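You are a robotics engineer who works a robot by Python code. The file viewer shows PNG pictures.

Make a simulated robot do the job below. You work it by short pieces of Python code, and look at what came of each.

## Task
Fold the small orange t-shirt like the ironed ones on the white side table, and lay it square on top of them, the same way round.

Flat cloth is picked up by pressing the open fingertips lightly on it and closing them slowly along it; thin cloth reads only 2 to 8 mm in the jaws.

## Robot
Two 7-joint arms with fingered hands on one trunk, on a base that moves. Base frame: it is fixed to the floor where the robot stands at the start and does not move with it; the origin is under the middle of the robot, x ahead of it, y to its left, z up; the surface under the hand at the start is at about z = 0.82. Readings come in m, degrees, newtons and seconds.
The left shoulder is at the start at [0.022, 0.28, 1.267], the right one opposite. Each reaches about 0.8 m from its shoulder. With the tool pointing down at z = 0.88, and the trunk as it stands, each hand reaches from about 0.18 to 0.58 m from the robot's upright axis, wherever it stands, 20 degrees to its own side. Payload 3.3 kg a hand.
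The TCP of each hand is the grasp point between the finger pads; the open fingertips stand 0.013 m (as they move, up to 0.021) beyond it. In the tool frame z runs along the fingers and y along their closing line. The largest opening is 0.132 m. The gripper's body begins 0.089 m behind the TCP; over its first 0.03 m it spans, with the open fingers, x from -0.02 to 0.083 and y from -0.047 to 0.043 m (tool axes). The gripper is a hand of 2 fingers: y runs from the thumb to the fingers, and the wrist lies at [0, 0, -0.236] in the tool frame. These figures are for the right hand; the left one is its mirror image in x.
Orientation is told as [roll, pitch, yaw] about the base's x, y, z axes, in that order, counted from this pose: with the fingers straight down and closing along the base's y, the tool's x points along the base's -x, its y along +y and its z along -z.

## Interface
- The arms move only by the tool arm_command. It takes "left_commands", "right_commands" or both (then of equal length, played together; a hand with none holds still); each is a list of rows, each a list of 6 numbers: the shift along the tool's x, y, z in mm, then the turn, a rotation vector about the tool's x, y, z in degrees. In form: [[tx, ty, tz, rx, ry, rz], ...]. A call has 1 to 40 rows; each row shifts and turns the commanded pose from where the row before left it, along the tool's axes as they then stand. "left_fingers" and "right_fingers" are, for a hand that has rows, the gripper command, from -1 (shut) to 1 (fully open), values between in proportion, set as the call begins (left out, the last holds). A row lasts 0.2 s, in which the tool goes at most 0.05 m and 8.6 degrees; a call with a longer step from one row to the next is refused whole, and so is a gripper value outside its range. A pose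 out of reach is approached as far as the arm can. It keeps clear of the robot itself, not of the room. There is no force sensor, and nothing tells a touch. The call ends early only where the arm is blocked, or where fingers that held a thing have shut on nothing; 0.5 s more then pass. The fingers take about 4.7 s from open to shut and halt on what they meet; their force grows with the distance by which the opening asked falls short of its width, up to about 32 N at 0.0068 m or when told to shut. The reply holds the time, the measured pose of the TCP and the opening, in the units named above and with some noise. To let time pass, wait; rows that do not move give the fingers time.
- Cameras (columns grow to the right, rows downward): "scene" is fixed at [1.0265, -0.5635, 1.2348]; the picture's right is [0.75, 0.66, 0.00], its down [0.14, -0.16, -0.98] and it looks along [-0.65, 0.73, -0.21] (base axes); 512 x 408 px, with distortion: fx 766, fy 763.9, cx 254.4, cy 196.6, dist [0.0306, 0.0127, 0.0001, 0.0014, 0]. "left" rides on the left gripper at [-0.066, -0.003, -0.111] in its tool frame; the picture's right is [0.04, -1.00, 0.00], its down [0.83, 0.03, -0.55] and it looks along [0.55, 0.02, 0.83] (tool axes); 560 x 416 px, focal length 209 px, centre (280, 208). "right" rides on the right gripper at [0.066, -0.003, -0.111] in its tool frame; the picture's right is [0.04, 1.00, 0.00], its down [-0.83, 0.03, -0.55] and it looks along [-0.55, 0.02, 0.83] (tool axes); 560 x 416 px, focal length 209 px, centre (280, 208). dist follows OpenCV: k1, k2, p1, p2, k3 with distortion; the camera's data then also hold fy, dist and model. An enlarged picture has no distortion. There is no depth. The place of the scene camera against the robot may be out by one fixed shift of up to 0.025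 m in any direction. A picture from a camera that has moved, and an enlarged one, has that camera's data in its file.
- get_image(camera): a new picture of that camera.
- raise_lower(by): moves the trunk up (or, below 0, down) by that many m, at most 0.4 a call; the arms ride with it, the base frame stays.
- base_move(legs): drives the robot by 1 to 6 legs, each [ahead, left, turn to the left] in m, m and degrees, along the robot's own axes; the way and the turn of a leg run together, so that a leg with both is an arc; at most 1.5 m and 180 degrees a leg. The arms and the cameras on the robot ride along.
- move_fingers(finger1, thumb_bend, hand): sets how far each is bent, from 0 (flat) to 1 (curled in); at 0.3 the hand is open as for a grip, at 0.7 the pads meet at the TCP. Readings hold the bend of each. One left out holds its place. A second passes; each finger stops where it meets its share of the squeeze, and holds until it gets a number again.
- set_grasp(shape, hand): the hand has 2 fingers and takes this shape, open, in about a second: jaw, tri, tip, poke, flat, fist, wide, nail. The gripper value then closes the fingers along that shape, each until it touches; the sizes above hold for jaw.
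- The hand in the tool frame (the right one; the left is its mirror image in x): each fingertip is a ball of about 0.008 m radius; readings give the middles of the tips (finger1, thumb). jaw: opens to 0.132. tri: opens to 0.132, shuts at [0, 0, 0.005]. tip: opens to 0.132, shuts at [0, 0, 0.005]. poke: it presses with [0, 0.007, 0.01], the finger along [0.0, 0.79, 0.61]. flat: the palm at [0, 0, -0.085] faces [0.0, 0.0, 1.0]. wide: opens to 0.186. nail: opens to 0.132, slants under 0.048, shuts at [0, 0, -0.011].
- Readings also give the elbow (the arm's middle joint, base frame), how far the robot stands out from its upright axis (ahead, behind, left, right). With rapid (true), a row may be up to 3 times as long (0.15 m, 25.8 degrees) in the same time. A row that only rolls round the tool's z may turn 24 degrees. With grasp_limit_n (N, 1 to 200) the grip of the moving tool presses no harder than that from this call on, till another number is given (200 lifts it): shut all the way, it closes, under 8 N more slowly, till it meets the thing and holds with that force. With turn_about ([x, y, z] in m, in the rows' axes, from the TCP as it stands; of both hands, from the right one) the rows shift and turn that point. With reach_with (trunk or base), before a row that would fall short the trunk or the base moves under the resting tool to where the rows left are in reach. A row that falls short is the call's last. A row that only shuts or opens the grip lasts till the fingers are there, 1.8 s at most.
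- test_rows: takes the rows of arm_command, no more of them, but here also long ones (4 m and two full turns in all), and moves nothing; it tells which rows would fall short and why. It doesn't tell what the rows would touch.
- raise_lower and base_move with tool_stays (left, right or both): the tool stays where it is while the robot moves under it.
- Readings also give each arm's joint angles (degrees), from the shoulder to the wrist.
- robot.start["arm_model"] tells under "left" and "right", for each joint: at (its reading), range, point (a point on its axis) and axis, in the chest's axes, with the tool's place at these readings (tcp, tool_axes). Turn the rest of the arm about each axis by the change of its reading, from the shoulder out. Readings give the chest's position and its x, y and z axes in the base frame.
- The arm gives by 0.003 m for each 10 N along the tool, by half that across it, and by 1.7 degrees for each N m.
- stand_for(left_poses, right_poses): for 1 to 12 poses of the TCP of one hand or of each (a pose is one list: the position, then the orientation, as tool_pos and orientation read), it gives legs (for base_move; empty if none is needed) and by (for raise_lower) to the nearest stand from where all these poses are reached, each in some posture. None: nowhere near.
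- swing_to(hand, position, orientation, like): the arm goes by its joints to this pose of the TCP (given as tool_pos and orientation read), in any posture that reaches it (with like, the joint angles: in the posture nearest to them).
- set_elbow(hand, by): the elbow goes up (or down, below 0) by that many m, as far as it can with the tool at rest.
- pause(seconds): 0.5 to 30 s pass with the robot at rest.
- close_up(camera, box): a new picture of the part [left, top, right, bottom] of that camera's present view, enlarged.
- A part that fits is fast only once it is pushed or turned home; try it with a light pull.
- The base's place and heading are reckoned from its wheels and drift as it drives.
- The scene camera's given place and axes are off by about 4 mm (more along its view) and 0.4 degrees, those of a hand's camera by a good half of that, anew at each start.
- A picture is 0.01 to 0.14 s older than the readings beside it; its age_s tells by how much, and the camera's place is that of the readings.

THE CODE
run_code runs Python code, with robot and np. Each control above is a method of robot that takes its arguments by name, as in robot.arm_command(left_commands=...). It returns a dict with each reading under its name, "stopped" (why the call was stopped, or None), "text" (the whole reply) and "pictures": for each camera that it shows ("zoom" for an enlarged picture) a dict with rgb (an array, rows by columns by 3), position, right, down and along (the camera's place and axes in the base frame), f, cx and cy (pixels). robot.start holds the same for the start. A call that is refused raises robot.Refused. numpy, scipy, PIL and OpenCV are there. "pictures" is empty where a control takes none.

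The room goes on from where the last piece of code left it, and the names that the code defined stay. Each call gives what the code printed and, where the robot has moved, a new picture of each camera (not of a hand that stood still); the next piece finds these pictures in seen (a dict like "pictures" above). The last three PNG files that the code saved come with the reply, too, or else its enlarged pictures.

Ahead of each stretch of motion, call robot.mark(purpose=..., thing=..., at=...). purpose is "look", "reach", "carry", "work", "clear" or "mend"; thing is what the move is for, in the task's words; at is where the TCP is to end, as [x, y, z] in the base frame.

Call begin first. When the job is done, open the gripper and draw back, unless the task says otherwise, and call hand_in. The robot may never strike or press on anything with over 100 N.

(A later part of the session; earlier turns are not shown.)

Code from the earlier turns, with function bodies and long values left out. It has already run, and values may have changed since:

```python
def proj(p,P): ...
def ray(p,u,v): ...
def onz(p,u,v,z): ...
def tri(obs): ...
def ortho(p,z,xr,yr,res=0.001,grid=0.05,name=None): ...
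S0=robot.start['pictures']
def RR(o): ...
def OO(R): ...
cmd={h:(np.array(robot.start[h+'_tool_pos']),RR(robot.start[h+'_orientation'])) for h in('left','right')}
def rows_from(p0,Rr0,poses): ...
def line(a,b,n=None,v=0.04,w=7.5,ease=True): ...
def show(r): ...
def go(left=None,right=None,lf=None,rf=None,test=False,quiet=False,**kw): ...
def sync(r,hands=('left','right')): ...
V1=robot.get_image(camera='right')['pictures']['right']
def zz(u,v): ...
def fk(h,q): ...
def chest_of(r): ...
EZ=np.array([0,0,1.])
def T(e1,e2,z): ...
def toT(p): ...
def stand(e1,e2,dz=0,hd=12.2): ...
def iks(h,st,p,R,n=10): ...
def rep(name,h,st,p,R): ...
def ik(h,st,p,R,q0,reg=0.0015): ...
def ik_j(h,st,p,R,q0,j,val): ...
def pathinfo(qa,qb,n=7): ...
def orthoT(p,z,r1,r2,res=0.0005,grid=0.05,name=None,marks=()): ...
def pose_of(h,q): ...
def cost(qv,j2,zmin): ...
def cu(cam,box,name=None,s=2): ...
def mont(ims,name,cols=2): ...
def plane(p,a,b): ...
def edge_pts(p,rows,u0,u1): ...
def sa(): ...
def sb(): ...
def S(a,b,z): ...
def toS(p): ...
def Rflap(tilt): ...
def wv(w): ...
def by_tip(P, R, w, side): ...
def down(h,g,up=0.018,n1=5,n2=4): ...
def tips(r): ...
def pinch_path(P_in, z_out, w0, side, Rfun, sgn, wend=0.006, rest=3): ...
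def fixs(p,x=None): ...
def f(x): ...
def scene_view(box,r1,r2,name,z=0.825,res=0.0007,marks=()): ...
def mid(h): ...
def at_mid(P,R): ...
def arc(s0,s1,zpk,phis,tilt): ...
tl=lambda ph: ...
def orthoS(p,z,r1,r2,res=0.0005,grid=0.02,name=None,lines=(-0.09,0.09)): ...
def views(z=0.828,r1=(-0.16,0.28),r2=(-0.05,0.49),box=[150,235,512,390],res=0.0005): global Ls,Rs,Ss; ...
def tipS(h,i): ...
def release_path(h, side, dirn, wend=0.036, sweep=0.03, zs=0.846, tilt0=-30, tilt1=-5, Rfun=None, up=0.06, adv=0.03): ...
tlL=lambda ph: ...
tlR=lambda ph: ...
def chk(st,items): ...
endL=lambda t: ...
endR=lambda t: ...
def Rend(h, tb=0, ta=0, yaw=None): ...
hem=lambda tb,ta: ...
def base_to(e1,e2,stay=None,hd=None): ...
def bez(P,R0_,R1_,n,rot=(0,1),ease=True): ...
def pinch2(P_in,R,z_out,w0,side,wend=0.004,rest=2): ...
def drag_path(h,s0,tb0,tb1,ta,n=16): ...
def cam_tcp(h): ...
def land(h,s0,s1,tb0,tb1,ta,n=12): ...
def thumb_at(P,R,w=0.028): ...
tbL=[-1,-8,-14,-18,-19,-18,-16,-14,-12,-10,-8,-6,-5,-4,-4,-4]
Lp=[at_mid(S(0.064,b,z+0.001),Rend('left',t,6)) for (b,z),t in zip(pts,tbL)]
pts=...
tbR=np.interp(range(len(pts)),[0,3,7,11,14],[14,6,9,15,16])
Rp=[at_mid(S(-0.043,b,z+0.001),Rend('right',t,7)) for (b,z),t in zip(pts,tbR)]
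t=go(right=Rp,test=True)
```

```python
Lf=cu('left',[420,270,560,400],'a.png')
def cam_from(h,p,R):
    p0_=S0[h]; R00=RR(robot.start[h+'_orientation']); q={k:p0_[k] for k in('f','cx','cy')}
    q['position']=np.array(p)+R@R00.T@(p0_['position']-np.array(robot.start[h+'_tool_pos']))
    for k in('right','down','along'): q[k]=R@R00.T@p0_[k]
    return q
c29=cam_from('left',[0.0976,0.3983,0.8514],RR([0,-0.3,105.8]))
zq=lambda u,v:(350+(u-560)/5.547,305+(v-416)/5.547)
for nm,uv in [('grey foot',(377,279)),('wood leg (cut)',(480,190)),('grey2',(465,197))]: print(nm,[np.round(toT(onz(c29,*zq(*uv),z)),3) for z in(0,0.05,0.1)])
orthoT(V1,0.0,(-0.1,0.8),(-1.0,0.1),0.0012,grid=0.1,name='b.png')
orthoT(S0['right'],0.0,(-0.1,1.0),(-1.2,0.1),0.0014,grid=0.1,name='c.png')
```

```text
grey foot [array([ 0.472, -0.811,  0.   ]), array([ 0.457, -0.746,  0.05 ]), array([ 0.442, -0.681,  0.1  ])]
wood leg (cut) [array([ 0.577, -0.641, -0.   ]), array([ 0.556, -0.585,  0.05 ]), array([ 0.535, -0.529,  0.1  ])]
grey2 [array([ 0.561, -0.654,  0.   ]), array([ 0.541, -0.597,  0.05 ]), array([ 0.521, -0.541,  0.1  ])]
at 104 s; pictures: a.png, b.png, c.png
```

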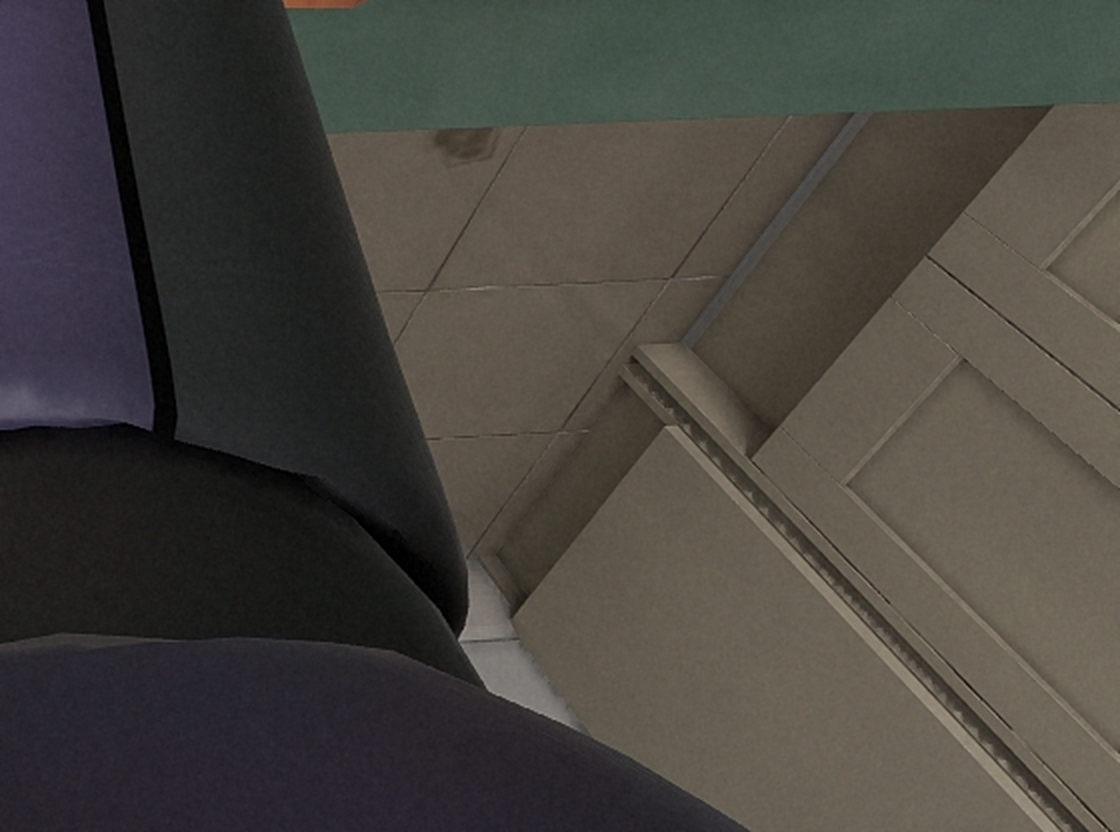

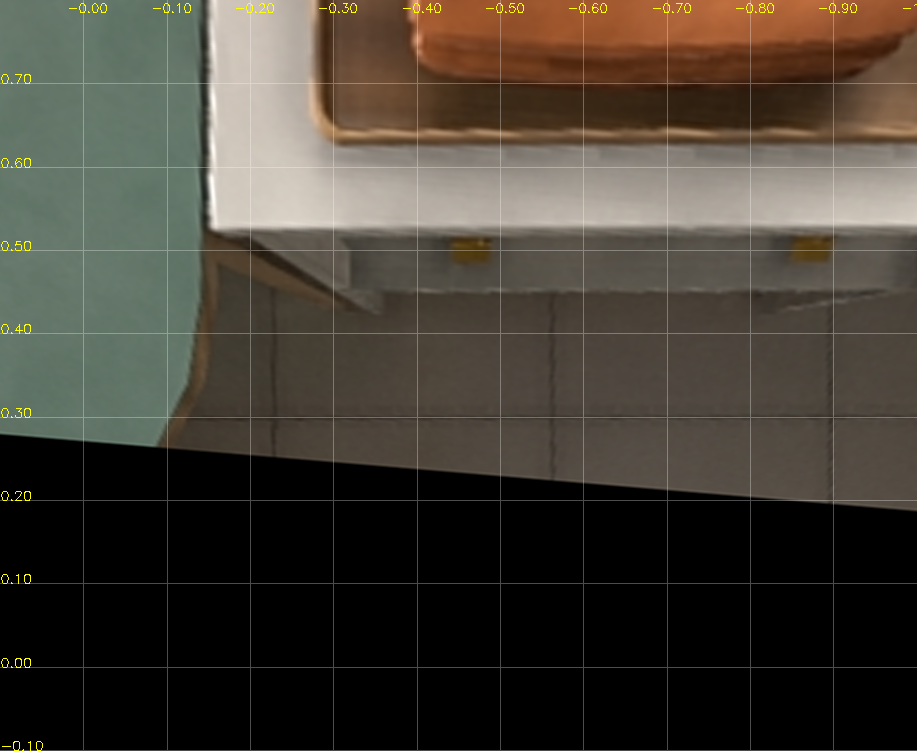

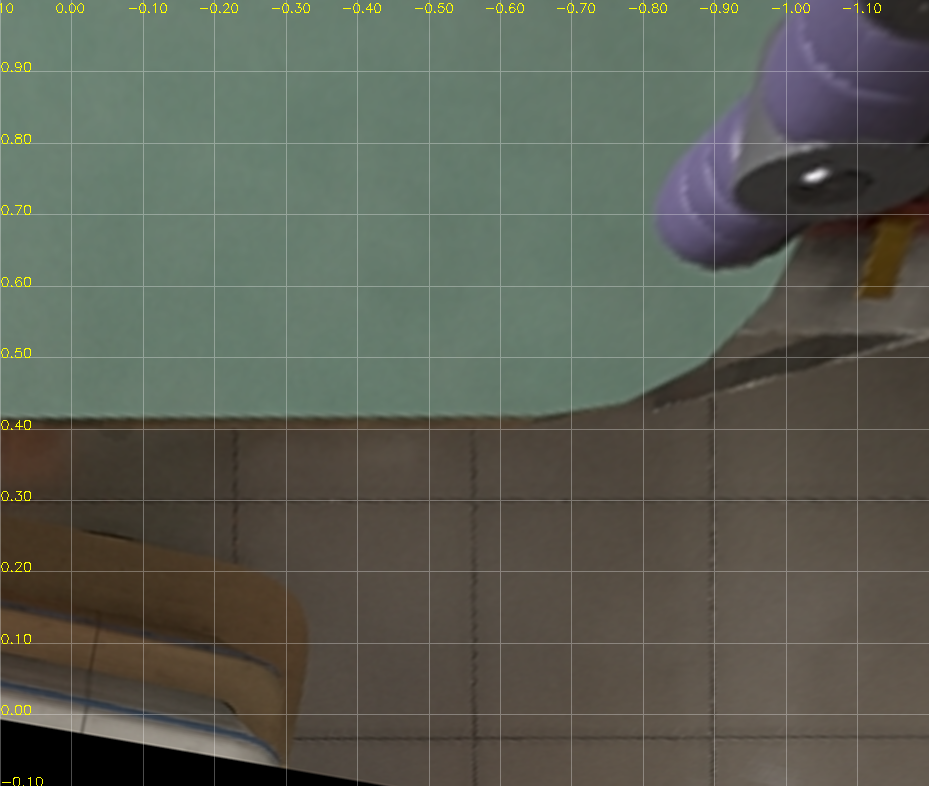

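```python
sP=stand(0.075,-0.125,-0.085,12.7)
for tb in (30,38):
    print('pick',tb,chk(sP,[('left',(S(0.066,0.012,0.85),Rend('left',tb,7))),('right',(S(-0.048,0.012,0.85),Rend('right',tb,5))),('left',(S(0.066,0.03,0.845),Rend('left',tb,7))),('right',(S(-0.048,0.03,0.845),Rend('right',tb,5)))]))
def Rfin(t,lean=0): return Rend('x',-t,lean,yaw=102.2)   # t>0: fingers point away from the robot
print(toT(Rfin(40)[:,2]),toT(Rfin(0,10)[:,2]))
for dz in (0.0,0.1):
  for e1 in (0.08,0.11):
    sF=stand(e1,-0.51,dz,12.2)
    print(dz,e1,[chk(sF,[('left',(T(x,-0.453,z),Rfin(t,-4))),('right',(T(x,-0.567,z),Rfin(t,4)))]) for x,z,t in[(0.5,1.15,10),(0.72,1.14,40),(0.72,1.09,40),(0.58,1.0,40),(0.495,0.905,35),(0.495,0.905,50),(0.44,0.93,35)]])
```

```text
pick 30 [4, 8, 8, 4]
pick 38 ['X12', 16, 'X4', 12]
[ 6.42787610e-01 -5.59042624e-17 -7.66044443e-01] [ 1.14974319e-17  1.73648178e-01 -9.84807753e-01]
0.0 0.08 [[22, 22], [14, 15], [17, 18], [19, 19], [15, 15], [2, 2], [8, 8]]
0.0 0.11 [[23, 23], [19, 20], [20, 20], [18, 18], [13, 13], ['X9', 'X9'], [1, 2]]
0.1 0.08 [[23, 23], [19, 19], [20, 21], [31, 32], [36, 37], [33, 33], [9, 9]]
0.1 0.11 [[24, 23], [21, 21], [23, 23], [17, 17], [37, 38], [27, 26], [5, 5]]
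at 104 s; pictures: none, as the robot has not moved
```

```python
robot.mark(purpose='reach',thing='the folded t-shirt, at its fold',at=list(S(-0.048,0.012,0.85)))
r=base_to(0.077,-0.114)
for h in cmd: cmd[h]=(np.array(r[h+'_tool_pos']),RR(r[h+'_orientation']))
print([np.round(toS(cmd[h][0]),3) for h in cmd])
w0=0.046; RL=Rend('left',31,7);RRt=Rend('right',33,5)
preL=(by_tip(S(0.066,-0.035,0.862),RL,w0,-1),RL);preR=(by_tip(S(-0.048,-0.035,0.862),RRt,w0,-1),RRt)
Lp=line(cmd['left'],preL,n=10);Rp=line(cmd['right'],preR,n=10)
t=go(left=Lp,right=Rp,test=True)
```

```text
base T [ 0.0767 -0.1176] 13.2 stopped None
left err [-1.5 -0.7 -0.2] [113.4, 0.1, -112.3, 88.8, -64.5, 15.7, -86.4]
right err [-0.5  0.  -0.1] [108.9, -4.1, -100.6, 107.1, -61.0, 0.8, 110.6]
[array([ 0.05 , -0.107,  0.918]), array([-0.056, -0.109,  0.918])]
every row is in reach
left fingertips at the last pose, as now bent (base frame): [[0.48, 0.144, 0.882], [0.483, 0.135, 0.878]]
right fingertips at the last pose, as now bent (base frame): [[0.37, 0.115, 0.884], [0.373, 0.104, 0.877]]
at 109 s; pictures: scene, right, left
```

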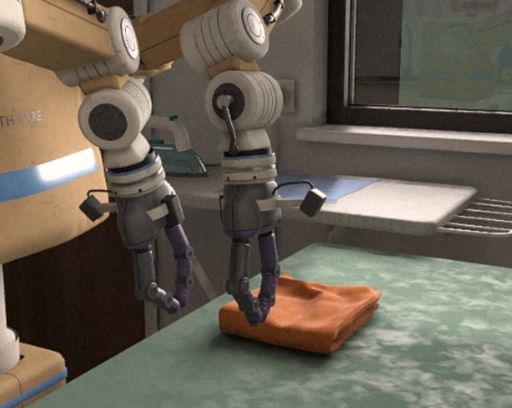

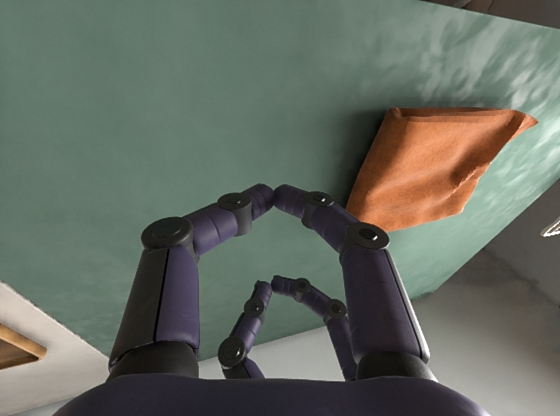

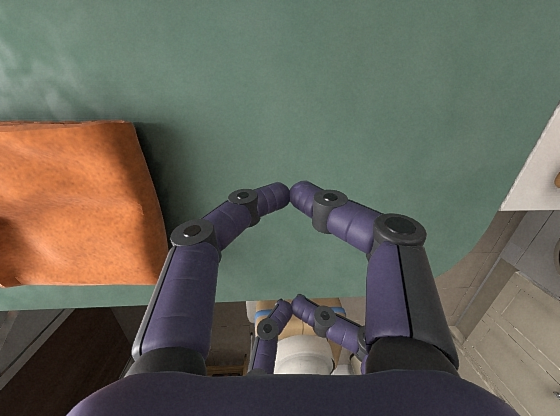

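```python
r=go(left=Lp,right=Rp,lf=wv(w0),rf=wv(w0)); tips(r); print(r['left_joint angles'],r['right_joint angles'])
views(z=0.84,r1=(-0.14,0.14),r2=(-0.08,0.30),box=[100,235,420,400],res=0.0004); mont([cu('right',[200,100,400,250]),cu('left',[160,100,360,250]),cu('scene',[190,270,290,350]),cu('scene',[260,285,360,365])],'c.png')
```

```text
left pos [0.4856, 0.1042, 0.8975] ori [16.8, -6.1, 14.4] w 0.0458 err mm [  5.1 -39.3  15. ]
right pos [0.3792, 0.0735, 0.8972] ori [26.3, -5.1, 13.6] w 0.0464 err mm [  8.  -38.1  13.9]
STOPPED stopped in row 8 (left hand): the arm was blocked (arm near the other arm); the commanded pose is now the measured one 
 time_s: 113.4
left_tool_pos: [0.4856, 0.1042, 0.8975]
left_orientation: [16.8, -6.1, 14.4]
left_gripper_width: 0.0458
left_shape: jaw
left_bend: [0.56, 0.56]
left_fingertips: [[0.0009, 0.0311, 0.0061], [0.0004, -0.0318, 0.0052]]
left_joint angles: [110.2, -12.4, -118.9, 74.0, -80.4, 18.8, -96.6]
left_elbow: [0.343, 0.155, 1.255]
right_tool_pos: [0.3792, 0.0735, 0.8972]
right_orientation: [26.3, -5.1, 13.6]
right_gripper_width: 0.0464
right_shape: jaw
right_bend: [0.56, 0.56]
right_fingertips: [[0.001, 0.0321, 0.0065], [0.0003, -0.0313, 0.0045]]
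right_joint angles: [117.4, -12.1, -120.8, 102.8, -27.7, 1.1, 115.9]
right_elbow: [0.422, -0.226, 1.287]
left joints allow a turn about the tool's z of: [40.0, -270.0]
right joints allow a turn about the tool's z of: [60.0, -30.0]
trunk travel left (down, up): [-0.461, 0.299]
robot x, y, heading: [0.0998, -0.0987, 13.2]
stands out: [0.5, 0.31, 0.34, 0.34]
chest position: [0.1106, -0.0982, 1.179]
chest axes: [[0.973, 0.2285, -0.0338], [-0.2286, 0.9735, -0.0003], [0.0328, 0.008, 0.9994]]
stopped in row 8 (left hand): the arm was blocked (arm near the other arm); the commanded pose is now the measured one
left tips S [array([ 0.0592, -0.0182,  0.9005]), array([ 0.0599, -0.0787,  0.8834])] tool [[0.0009, 0.0311, 0.0061], [0.0004, -0.0318, 0.0052]] rot err [14.2  0.8 -2. ]
right tips S [array([-0.0516, -0.0184,  0.9055]), array([-0.0509, -0.0762,  0.8793])] tool [[0.001, 0.0321, 0.0065], [0.0003, -0.0313, 0.0045]] rot err [ 6.8 -0.6 -0.8]
[110.2, -12.4, -118.9, 74.0, -80.4, 18.8, -96.6] [117.4, -12.1, -120.8, 102.8, -27.7, 1.1, 115.9]
at 113 s; pictures: scene, right, left, a.png, b.png, c.png
```

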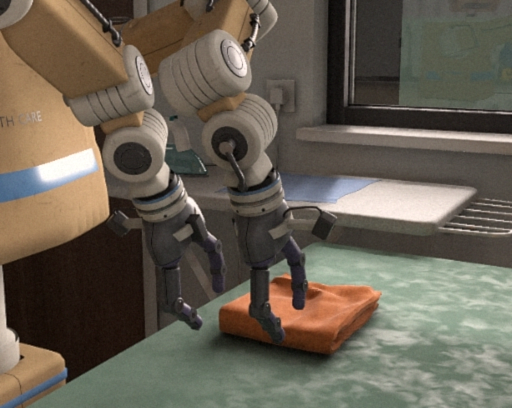

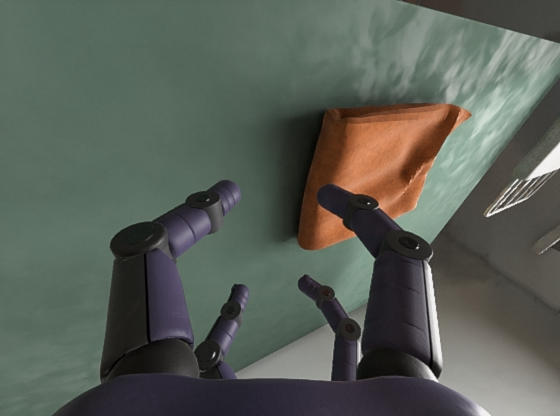

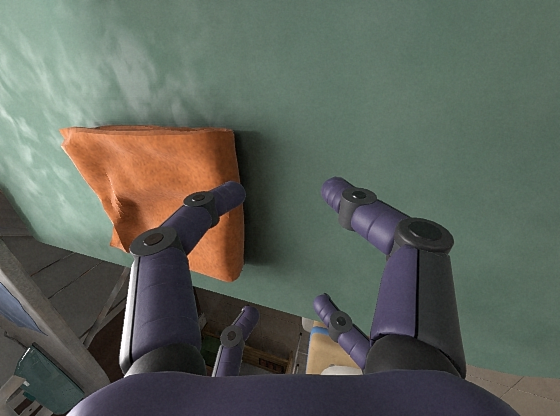

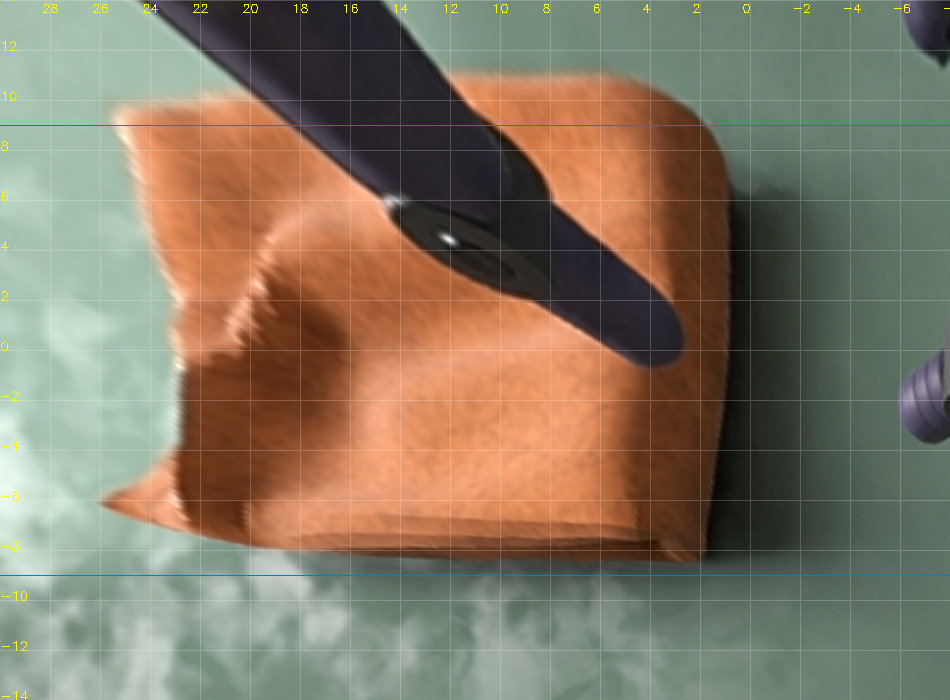

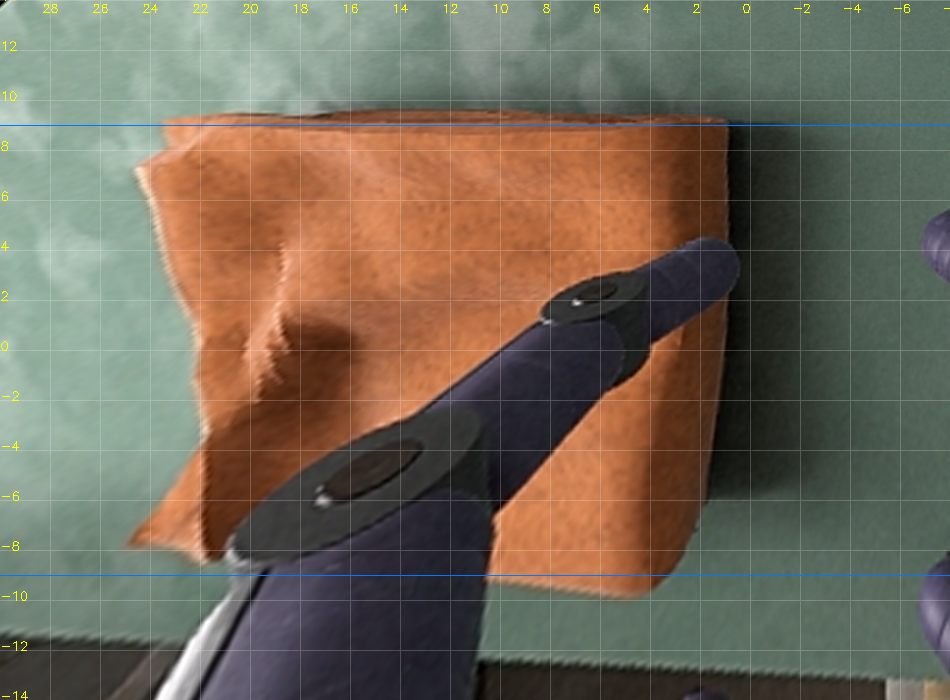

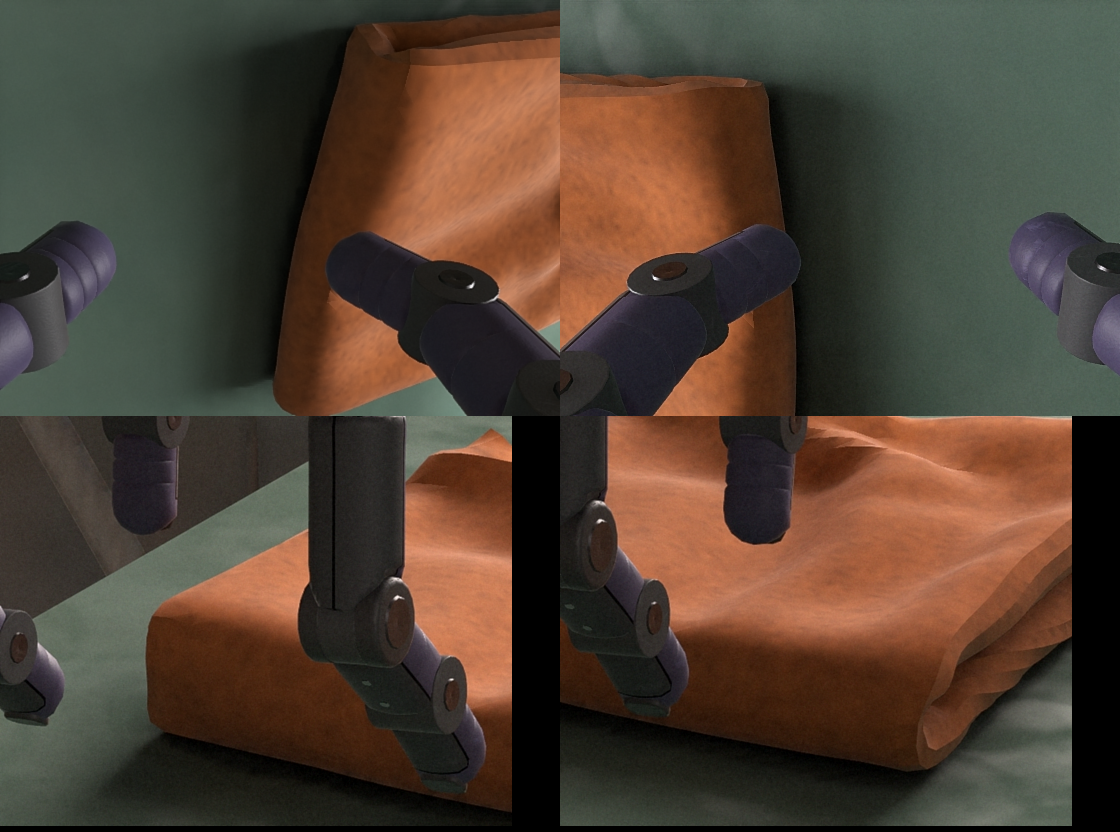

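```python
sync(r)
RL=Rend('left',28,-2);RRt=Rend('right',38,9)
preL=(by_tip(S(0.065,-0.012,0.843),RL,w0,-1),RL);preR=(by_tip(S(-0.055,-0.006,0.843),RRt,w0,-1),RRt)
def two(h,pre,tb,ta):
    p,R=cmd[h]; Rm=Rend(h,tb,ta); pm=p+0.35*(pre[0]-p)*np.array([1,1,0.1])
    return line((p,R),(pm,Rm),n=3,ease=False)+line((pm,Rm),pre,n=5,ease=False)
Lp=two('left',preL,17,-2);Rp=two('right',preR,30,9)
print(chk(chest_of(r),[('left',preL),('right',preR)]))
t=go(left=Lp,right=Rp,test=True)
if 'every row' in t['text']:
    robot.mark(purpose='reach',thing='the folded t-shirt, at its fold',at=list(preR[0]))
    r=go(left=Lp,right=Rp); tips(r); print(r['left_joint angles'],r['right_joint angles'])
    views(z=0.828,r1=(-0.14,0.14),r2=(-0.08,0.16),box=[100,235,420,400],res=0.0004); mont([cu('right',[200,100,400,250]),cu('left',[160,100,360,250]),cu('scene',[190,280,290,360]),cu('scene',[260,290,360,370])],'c.png')
```

```text
[1, 15]
left hand would fall short: row 7, 8 (row 7: the arm would meet the robot's body; short by 0.011 m and 2.0 degrees; no clear posture reaches the last pose from here; it does with the base -0.071 m ahead and -0.071 to the left; it does with the tool turned by [-14.0, -4.0, 0.0] degrees about the base axes; with reach_with the robot looks for a place from which the rows are in reach)
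left fingertips at the last pose, as now bent (base frame): [[0.465, 0.195, 0.871], [0.481, 0.141, 0.842]]
right fingertips at the last pose, as now bent (base frame): [[0.349, 0.163, 0.881], [0.363, 0.114, 0.843]]
at 113 s; pictures: scene
```

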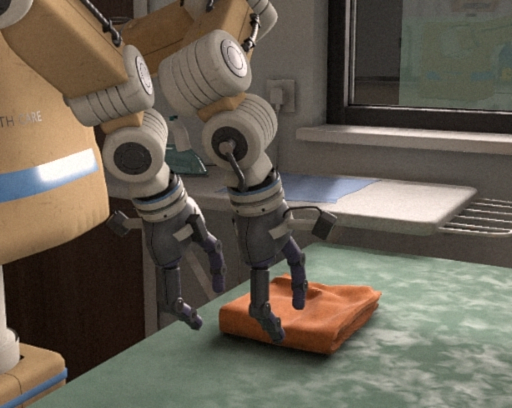

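```python
for tbl in (22,19,16):
    RL=Rend('left',tbl,0);RRt=Rend('right',35,8)
    preL=(by_tip(S(0.065,-0.012,0.843),RL,w0,-1),RL);preR=(by_tip(S(-0.055,-0.006,0.843),RRt,w0,-1),RRt)
    Lp=two('left',preL,15,0);Rp=two('right',preR,29,8)
    mg=chk(chest_of(r),[('left',preL),('right',preR)]); print(tbl,mg)
    t=go(left=Lp,right=Rp,test=True)
    if 'every row' in t['text'] and isinstance(mg[0],int) and mg[0]>=4: break
else: t={'text':''}
if 'every row' in t['text']:
    robot.mark(purpose='reach',thing='the folded t-shirt, at its fold',at=list(preR[0]))
    r=go(left=Lp,right=Rp); tips(r); print(r['left_joint angles'],r['right_joint angles'])
    views(z=0.828,r1=(-0.14,0.14),r2=(-0.08,0.16),box=[100,235,420,400],res=0.0004); mont([cu('right',[200,100,400,250]),cu('left',[160,100,360,250]),cu('scene',[190,280,290,360]),cu('scene',[260,290,360,370])],'c.png')
```

```text
22 [11, 13]
every row is in reach
left fingertips at the last pose, as now bent (base frame): [[0.465, 0.198, 0.865], [0.481, 0.141, 0.842]]
right fingertips at the last pose, as now bent (base frame): [[0.349, 0.165, 0.879], [0.363, 0.114, 0.843]]
left pos [0.4729, 0.1684, 0.8586] ori [22.1, 0.0, 15.9] w 0.0456 err mm [-0.1  0.1 -0.8]
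right pos [0.3562, 0.1372, 0.8651] ori [35.3, -6.4, 11.4] w 0.0462 err mm [-0.3  0.4 -0. ]
left tips S [array([0.064 , 0.0466, 0.8646]), array([ 0.0645, -0.012 ,  0.8418])] tool [[0.0009, 0.0311, 0.0061], [0.0004, -0.0318, 0.0052]] rot err [-0.1 -0.  -0. ]
right tips S [array([-0.056 ,  0.0475,  0.8782]), array([-0.0555, -0.0056,  0.8434])] tool [[0.001, 0.0321, 0.0065], [0.0003, -0.0313, 0.0045]] rot err [-0.   0.2 -0. ]
[107.6, -11.4, -133.3, 71.7, -73.7, 26.0, -101.1] [100.0, -15.4, -115.0, 93.6, -31.1, -11.6, 106.9]
at 116 s; pictures: scene, right, left, a.png, b.png, c.png
```

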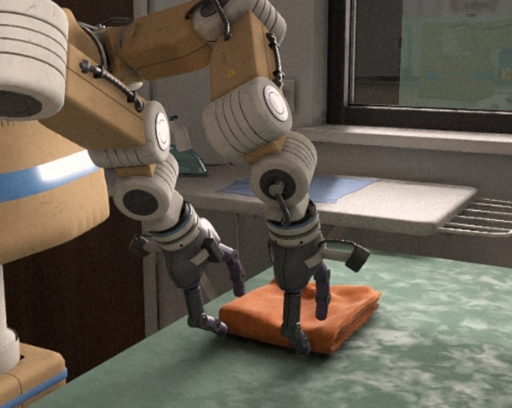

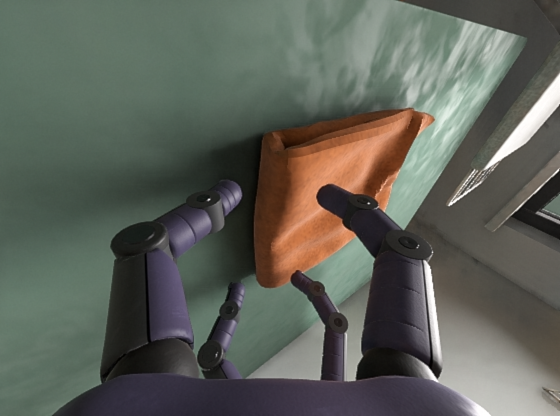

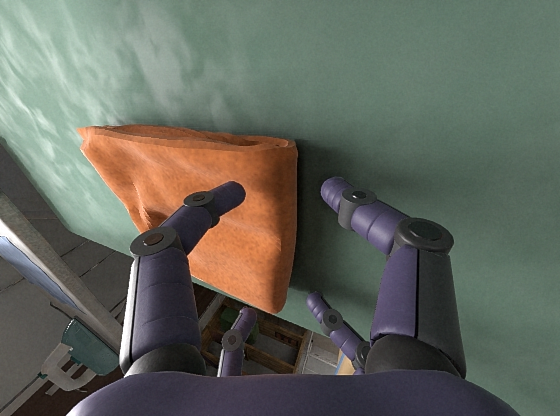

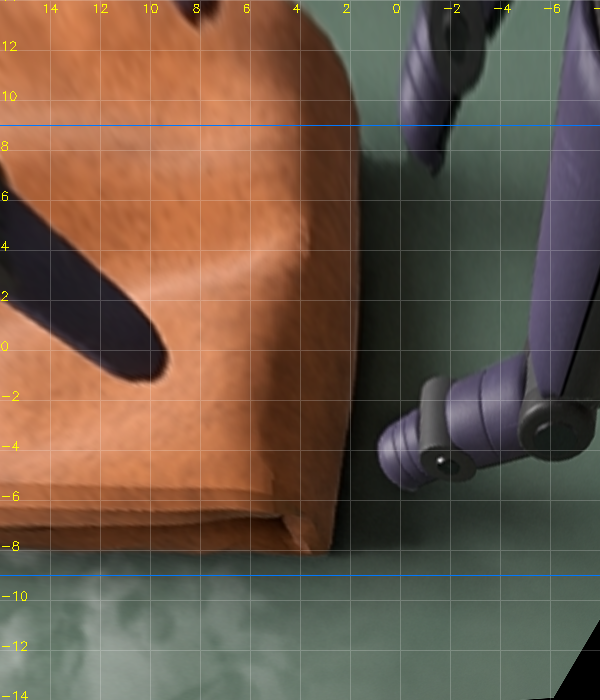

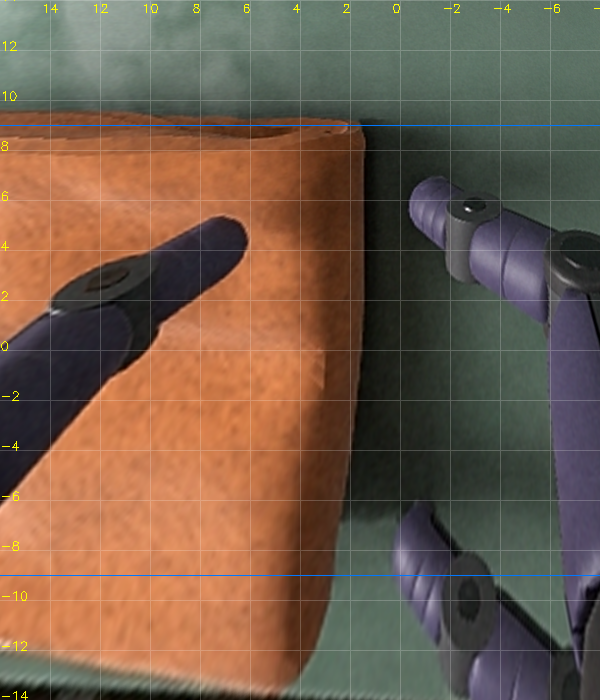

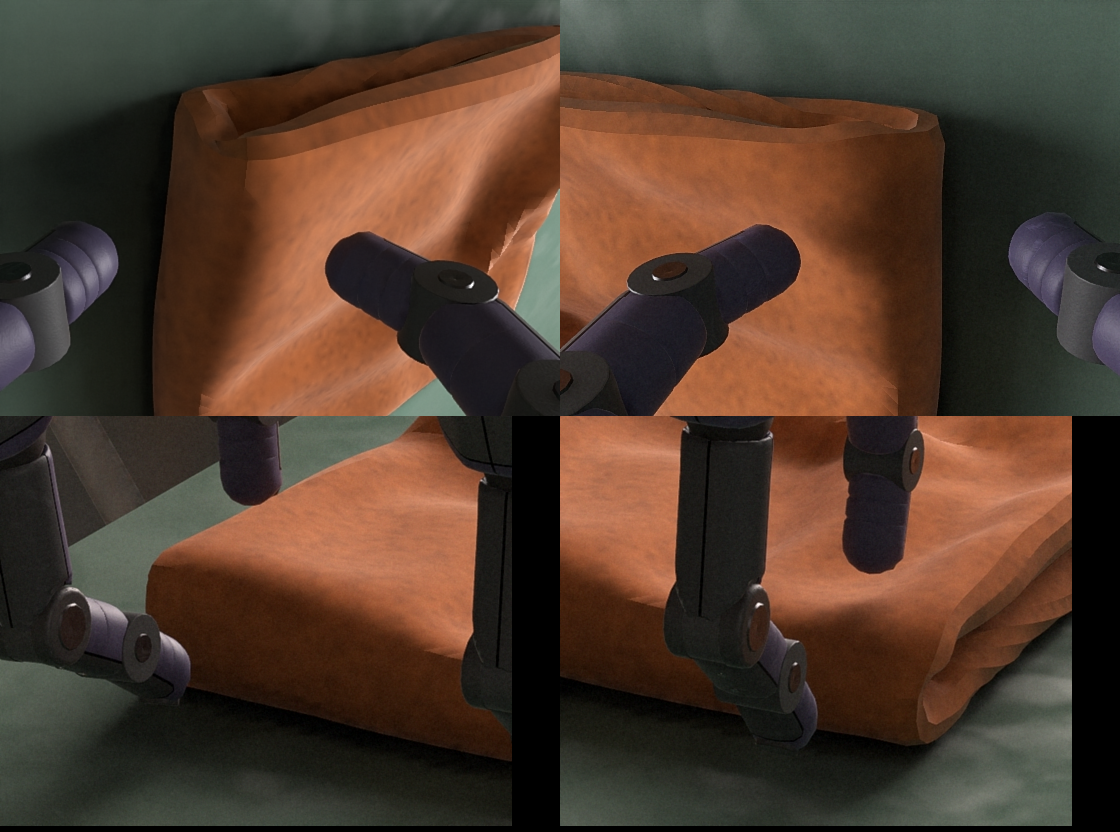

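```python
def pinch3(P_in,R,zs,w0,wend=0.006,rest=2):
    out=[];n=int(np.ceil((w0-wend)/0.0056))
    for k in range(1,n+1):
        w=max(w0-0.0056*k,wend); p=by_tip(P_in,R,w,1); o=p+R@np.array([0,-(w/2+0.0085),0.005])
        out.append((p+(zs[min(k-1,len(zs)-1)]-o[2])*EZ,R))
    return out+[out[-1]]*rest
Lp=pinch3(S(0.065,0.0425,0.85),RL,[0.836,0.8315,0.8300],w0);Rp=pinch3(S(-0.055,0.0485,0.85),RRt,[0.836,0.8310,0.8295],w0)
t=go(left=Lp,right=Rp,test=True)
if 'every row' in t['text']:
    robot.mark(purpose='reach',thing='the folded t-shirt: grip its fold',at=list(Rp[-1][0]))
    r=go(left=Lp,right=Rp,lf=-1,rf=-1); tips(r); print(r['left_joint angles'],r['right_joint angles'])
    mont([cu('right',[200,100,400,250]),cu('left',[160,100,360,250]),cu('scene',[195,280,295,360]),cu('scene',[260,290,360,370])],'c.png')
```

```text
every row is in reach
left fingertips at the last pose, as now bent (base frame): [[0.461, 0.212, 0.845], [0.477, 0.155, 0.822]]
right fingertips at the last pose, as now bent (base frame): [[0.344, 0.184, 0.854], [0.358, 0.133, 0.818]]
left pos [0.4693, 0.1816, 0.8397] ori [22.2, -0.1, 15.9] w 0.0 err mm [ 0.3 -0.7  0.8]
right pos [0.3509, 0.1552, 0.8409] ori [35.3, -6.5, 11.4] w 0.0 err mm [-0.3 -0.1  0.7]
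left tips S [array([0.0645, 0.0401, 0.8375]), array([0.0655, 0.0238, 0.8328])] tool [[0.0006, 0.0093, 0.0062], [-0.0004, -0.0076, 0.0043]] rot err [-0.2 -0.1 -0. ]
right tips S [array([-0.0553,  0.0471,  0.841 ]), array([-0.0555,  0.032 ,  0.8311])] tool [[0.0001, 0.009, 0.0062], [0.0003, -0.0091, 0.0056]] rot err [-0.   0.1 -0.1]
[105.3, -9.5, -134.5, 72.9, -71.7, 23.0, -100.4] [88.8, -16.7, -109.4, 85.5, -37.5, -14.7, 97.2]
at 118 s; pictures: scene, right, left, c.png
```

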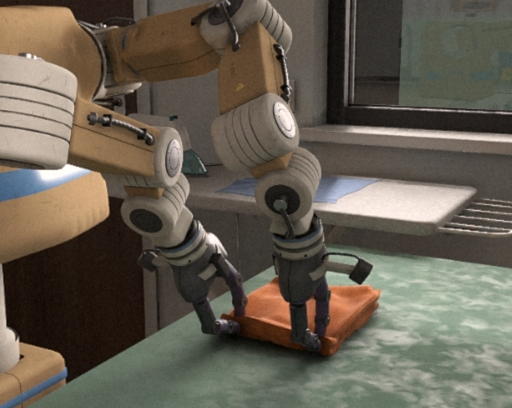

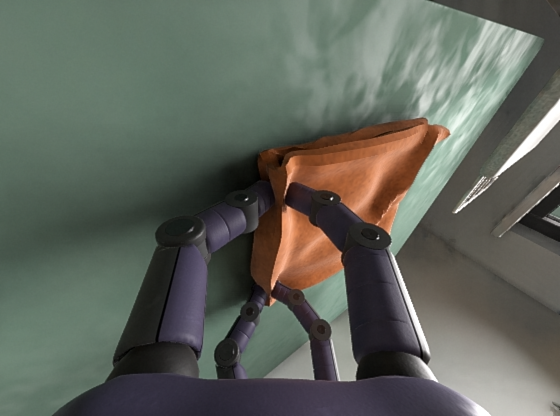

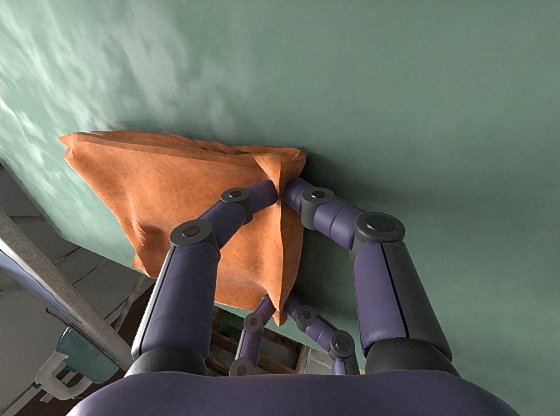

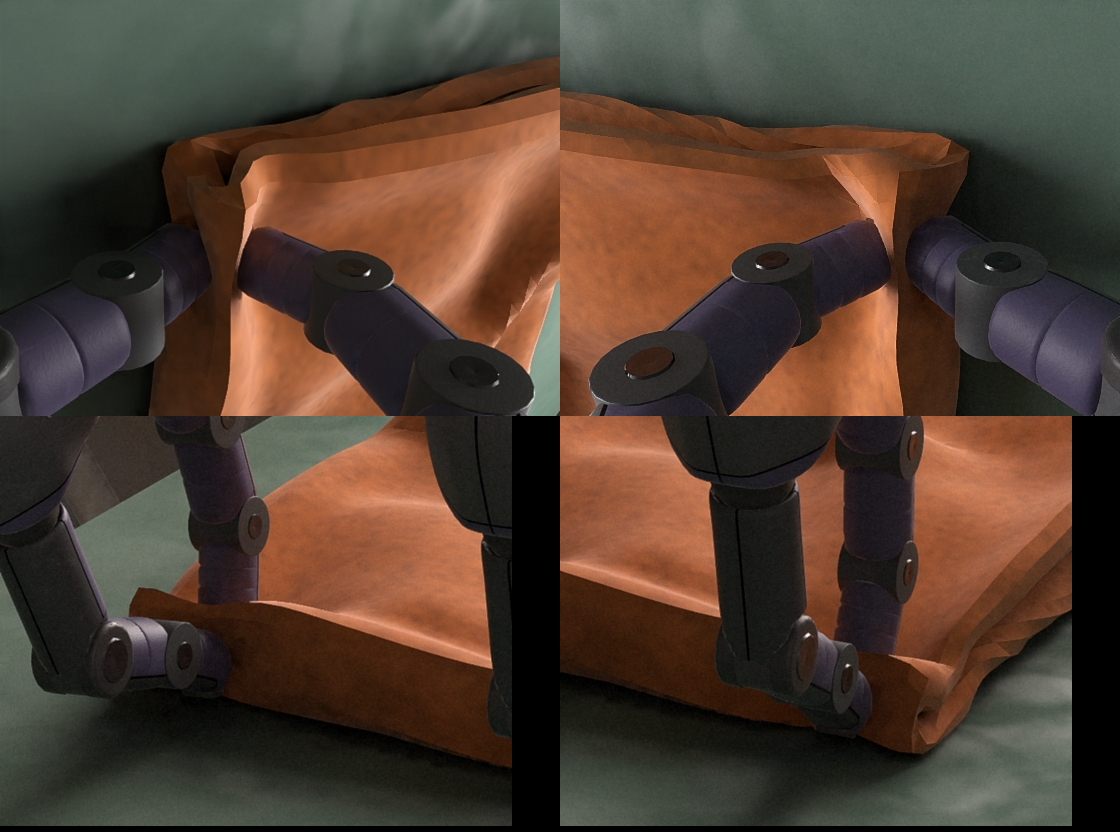

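```python
l0=toS(mid('left'));r0=toS(mid('right'));print(l0,r0)
def roll(h,s0,tb0,tb1,ta):
    st_=[(0.001,0.008),(0.003,0.016),(0.007,0.022),(0.012,0.026),(0.017,0.027)]
    return [at_mid(S(s0[0],s0[1]+db,s0[2]+dz),Rend(h,tb0+(tb1-tb0)*(k+1)/len(st_),ta)) for k,(db,dz) in enumerate(st_)]
Lp=roll('left',l0,22,22,0);Rp=roll('right',r0,35,38,8)
t=go(left=Lp,right=Rp,test=True)
if 'every row' in t['text']:
    robot.mark(purpose='mend',thing='the folded t-shirt: bring the grip to the middle of its fold',at=list(Rp[-1][0]))
    r=go(left=Lp,right=Rp); tips(r); print(r['left_joint angles'],r['right_joint angles'])
    mont([cu('right',[180,80,460,290]),cu('left',[50,100,330,310]),cu('scene',[195,265,305,353]),cu('scene',[275,275,385,363])],'c.png')
```

```text
[0.065      0.03183739 0.83430798] [-0.055       0.03907975  0.83609613]
every row is in reach
left fingertips at the last pose, as now bent (base frame): [[0.462, 0.208, 0.864], [0.466, 0.193, 0.858]]
right fingertips at the last pose, as now bent (base frame): [[0.344, 0.182, 0.869], [0.348, 0.167, 0.858]]
left pos [0.4646, 0.1987, 0.8654] ori [22.1, -0.1, 15.9] w 0.0 err mm [ 0.3  0.  -0.5]
right pos [0.346, 0.1717, 0.8668] ori [38.3, -6.2, 11.0] w 0.0 err mm [-0.6  0.3 -0.2]
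left tips S [array([0.0647, 0.0579, 0.8632]), array([0.0657, 0.0415, 0.8586])] tool [[0.0006, 0.0093, 0.0062], [-0.0004, -0.0076, 0.0043]] rot err [-0.1 -0.1 -0. ]
right tips S [array([-0.055 ,  0.0653,  0.8678]), array([-0.0557,  0.0497,  0.8568])] tool [[-0.0003, 0.01, 0.0066], [0.0003, -0.0091, 0.0056]] rot err [-0.   0.1  0. ]
[109.6, -5.4, -132.9, 78.6, -72.9, 23.1, -100.7] [90.0, -16.8, -106.2, 85.8, -37.7, -14.7, 97.8]
at 122 s; pictures: scene, right, left, c.png
```

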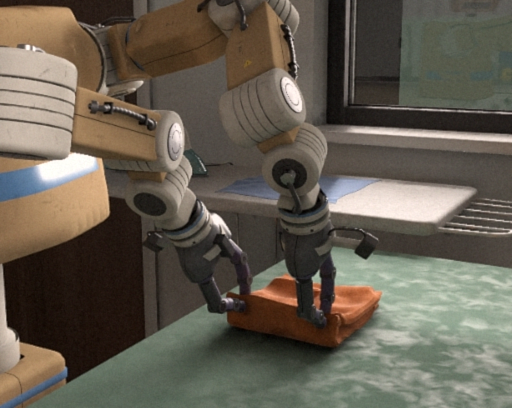

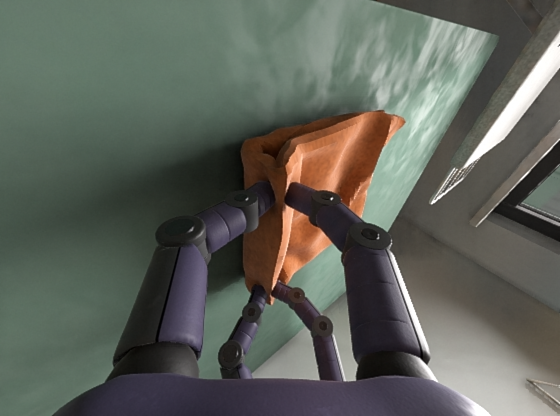

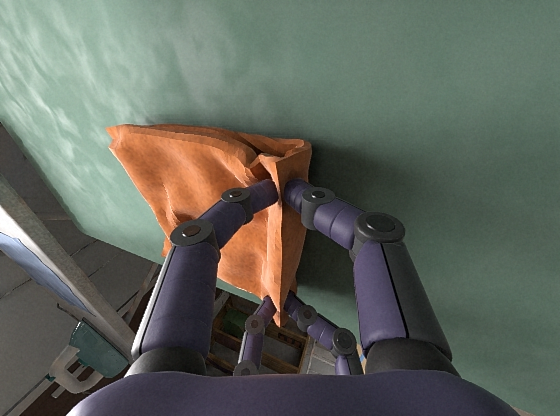

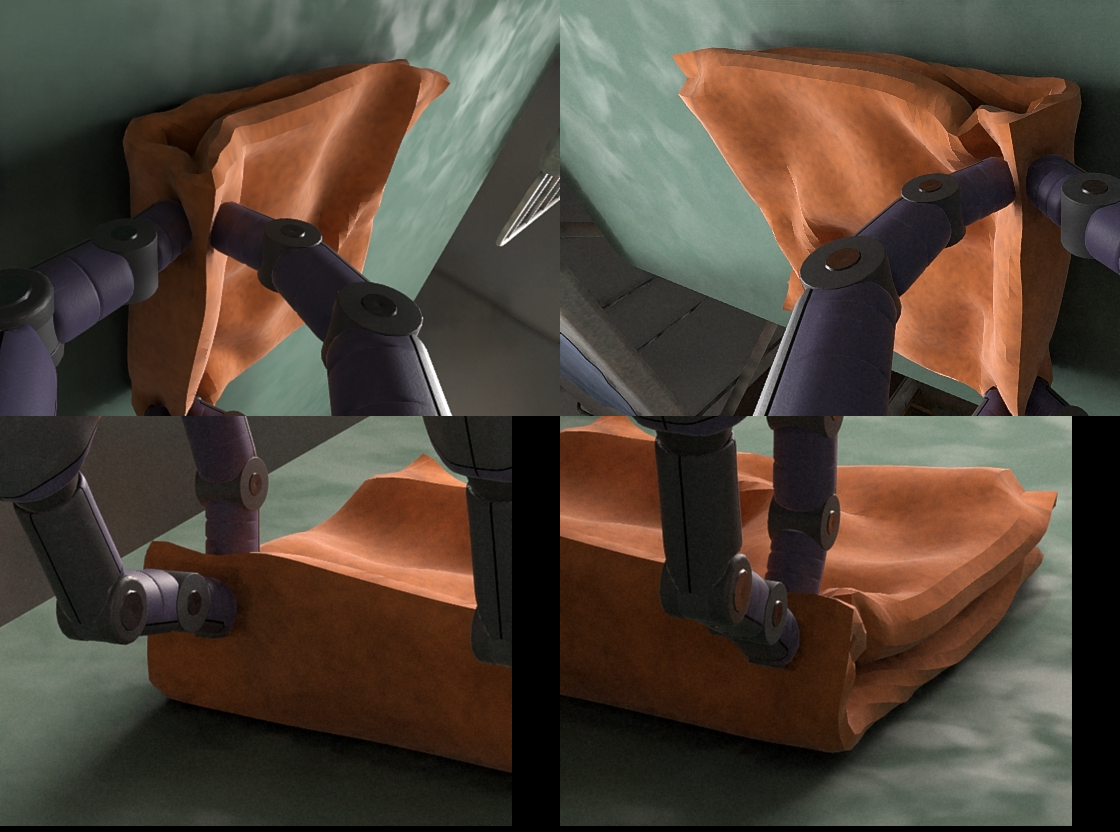

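```python
def rebite(h,tb,ta,w=0.030,zo=0.8315,db=0.002):
    p,R=cmd[h]; F0=p+R@np.array([0,0.0085,0.005]); R=Rend(h,tb,ta); n=int(np.ceil(w/0.0056)); op=[]
    Fz=zo+(w+0.017)*np.sin(np.radians(tb))
    for k in range(1,n+1):
        s=k/n; F=F0+db*s*sb(); F[2]=F0[2]+(Fz-F0[2])*s**2; op.append((by_tip(F,R,min(0.0056*k,w),1),R))
    return op,pinch3(F,R,[zo],w,rest=2)
op,cl=rebite('right',37,8)
t=go(right=op+cl,test=True)
if 'every row' in t['text']:
    robot.mark(purpose='mend',thing='the folded t-shirt: bring the grip to the middle of its fold',at=list(cl[-1][0]))
    r=go(right=op,rf=wv(0.030)); m=[cu('right',[180,80,460,290]),cu('scene',[195,265,305,353])]
    r=go(right=cl,rf=-1); tips(r)
    mont(m+[cu('right',[180,80,460,290]),cu('scene',[195,265,305,353])],'c.png')
```

```text
every row is in reach
right fingertips at the last pose, as now bent (base frame): [[0.344, 0.182, 0.844], [0.348, 0.167, 0.833]]
right pos [0.3492, 0.1621, 0.8492] ori [37.3, -6.6, 11.1] w 0.0262 err mm [-0.1  0.3 -0.4]
right pos [0.3461, 0.171, 0.8427] ori [37.3, -6.7, 11.0] w 0.0149 err mm [-0.6 -0.   0.3]
left tips S [array([0.0643, 0.0572, 0.8635]), array([0.0653, 0.0409, 0.8589])] tool [[0.0006, 0.0093, 0.0062], [-0.0004, -0.0076, 0.0043]] rot err [-0.1 -0.1 -0. ]
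right tips S [array([-0.0563,  0.0625,  0.8469]), array([-0.0567,  0.0462,  0.8349])] tool [[0.0003, 0.0103, 0.0025], [0.0008, -0.0099, 0.0022]] rot err [-0.  -0.3 -0.1]
at 127 s; pictures: scene, right, c.png
```

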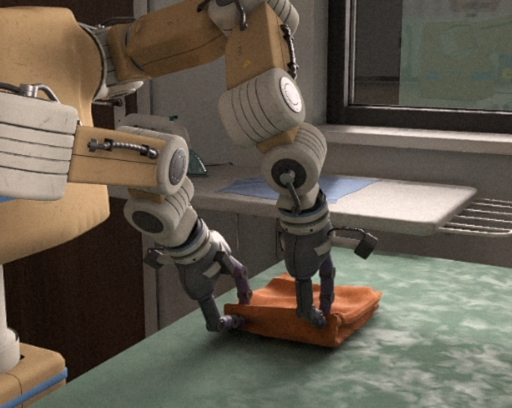

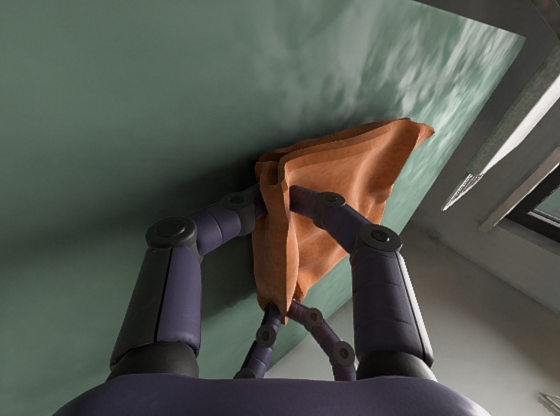

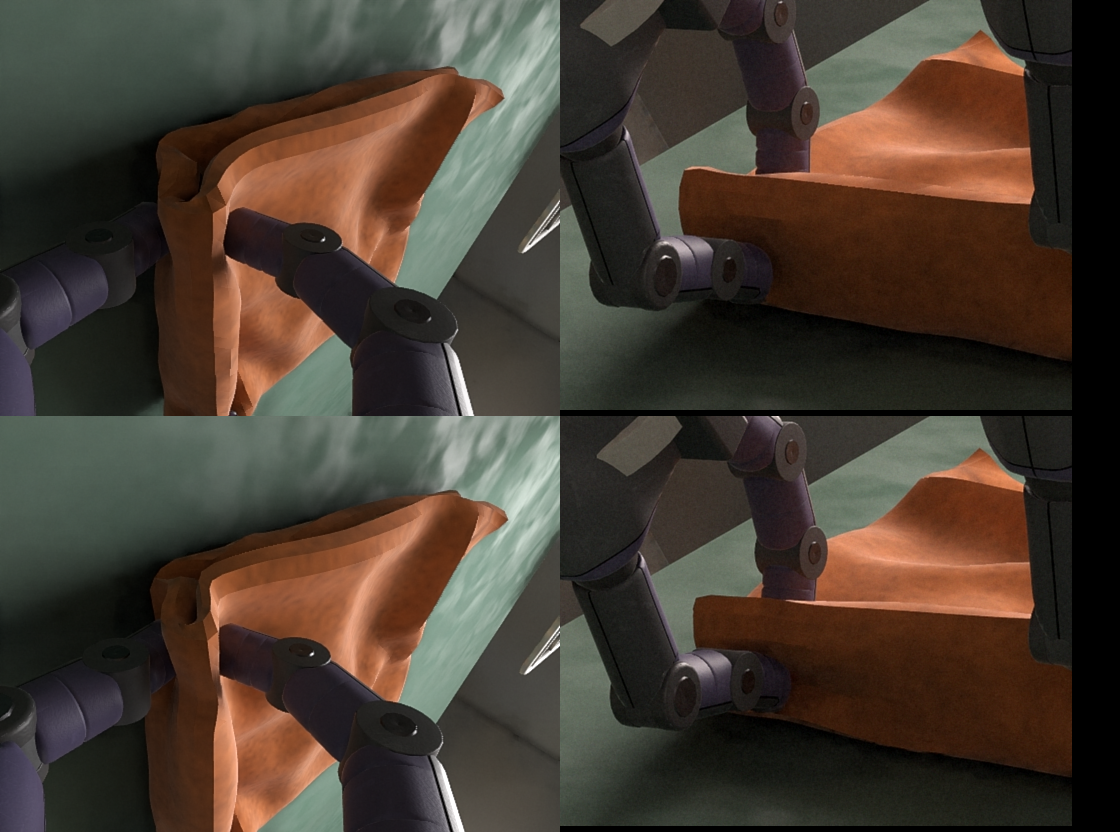

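```python
op,cl=rebite('left',28,0,zo=0.8302,db=0.003)
print(chk(chest_of(r),[('left',op[-1]),('left',cl[-1])]))
t=go(left=op+cl,test=True)
if 'every row' not in t['text']:
    op,cl=rebite('left',24,0,zo=0.8302,db=0.003); t=go(left=op+cl,test=True)
if 'every row' in t['text']:
    robot.mark(purpose='mend',thing='the folded t-shirt: bring the grip to the middle of its fold',at=list(cl[-1][0]))
    r=go(left=op,lf=wv(0.030)); m=[cu('left',[50,100,330,310]),cu('scene',[275,275,385,363])]
    if not r['stopped']:
        r=go(left=cl,lf=-1); tips(r)
    mont(m+[cu('left',[50,100,330,310]),cu('scene',[275,275,385,363])],'c.png')
```

```text
[7, 8]
every row is in reach
left fingertips at the last pose, as now bent (base frame): [[0.462, 0.209, 0.839], [0.466, 0.194, 0.832]]
left pos [0.467, 0.1878, 0.8453] ori [27.7, 0.0, 15.9] w 0.0286 err mm [-0.2 -0.9 -0.3]
left pos [0.4646, 0.198, 0.8408] ori [27.8, 0.0, 15.9] w 0.0 err mm [ 0.3 -0.9  0.8]
left tips S [array([0.0654, 0.0608, 0.8413]), array([0.0655, 0.0428, 0.8339])] tool [[-0.0003, 0.0131, 0.0063], [-0.0004, -0.0063, 0.0045]] rot err [ 0.2  0.  -0. ]
right tips S [array([-0.0562,  0.0628,  0.8467]), array([-0.0566,  0.0465,  0.8347])] tool [[0.0003, 0.0103, 0.0025], [0.0008, -0.0099, 0.0022]] rot err [-0.1 -0.2 -0.2]
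at 131 s; pictures: scene, left, c.png
```

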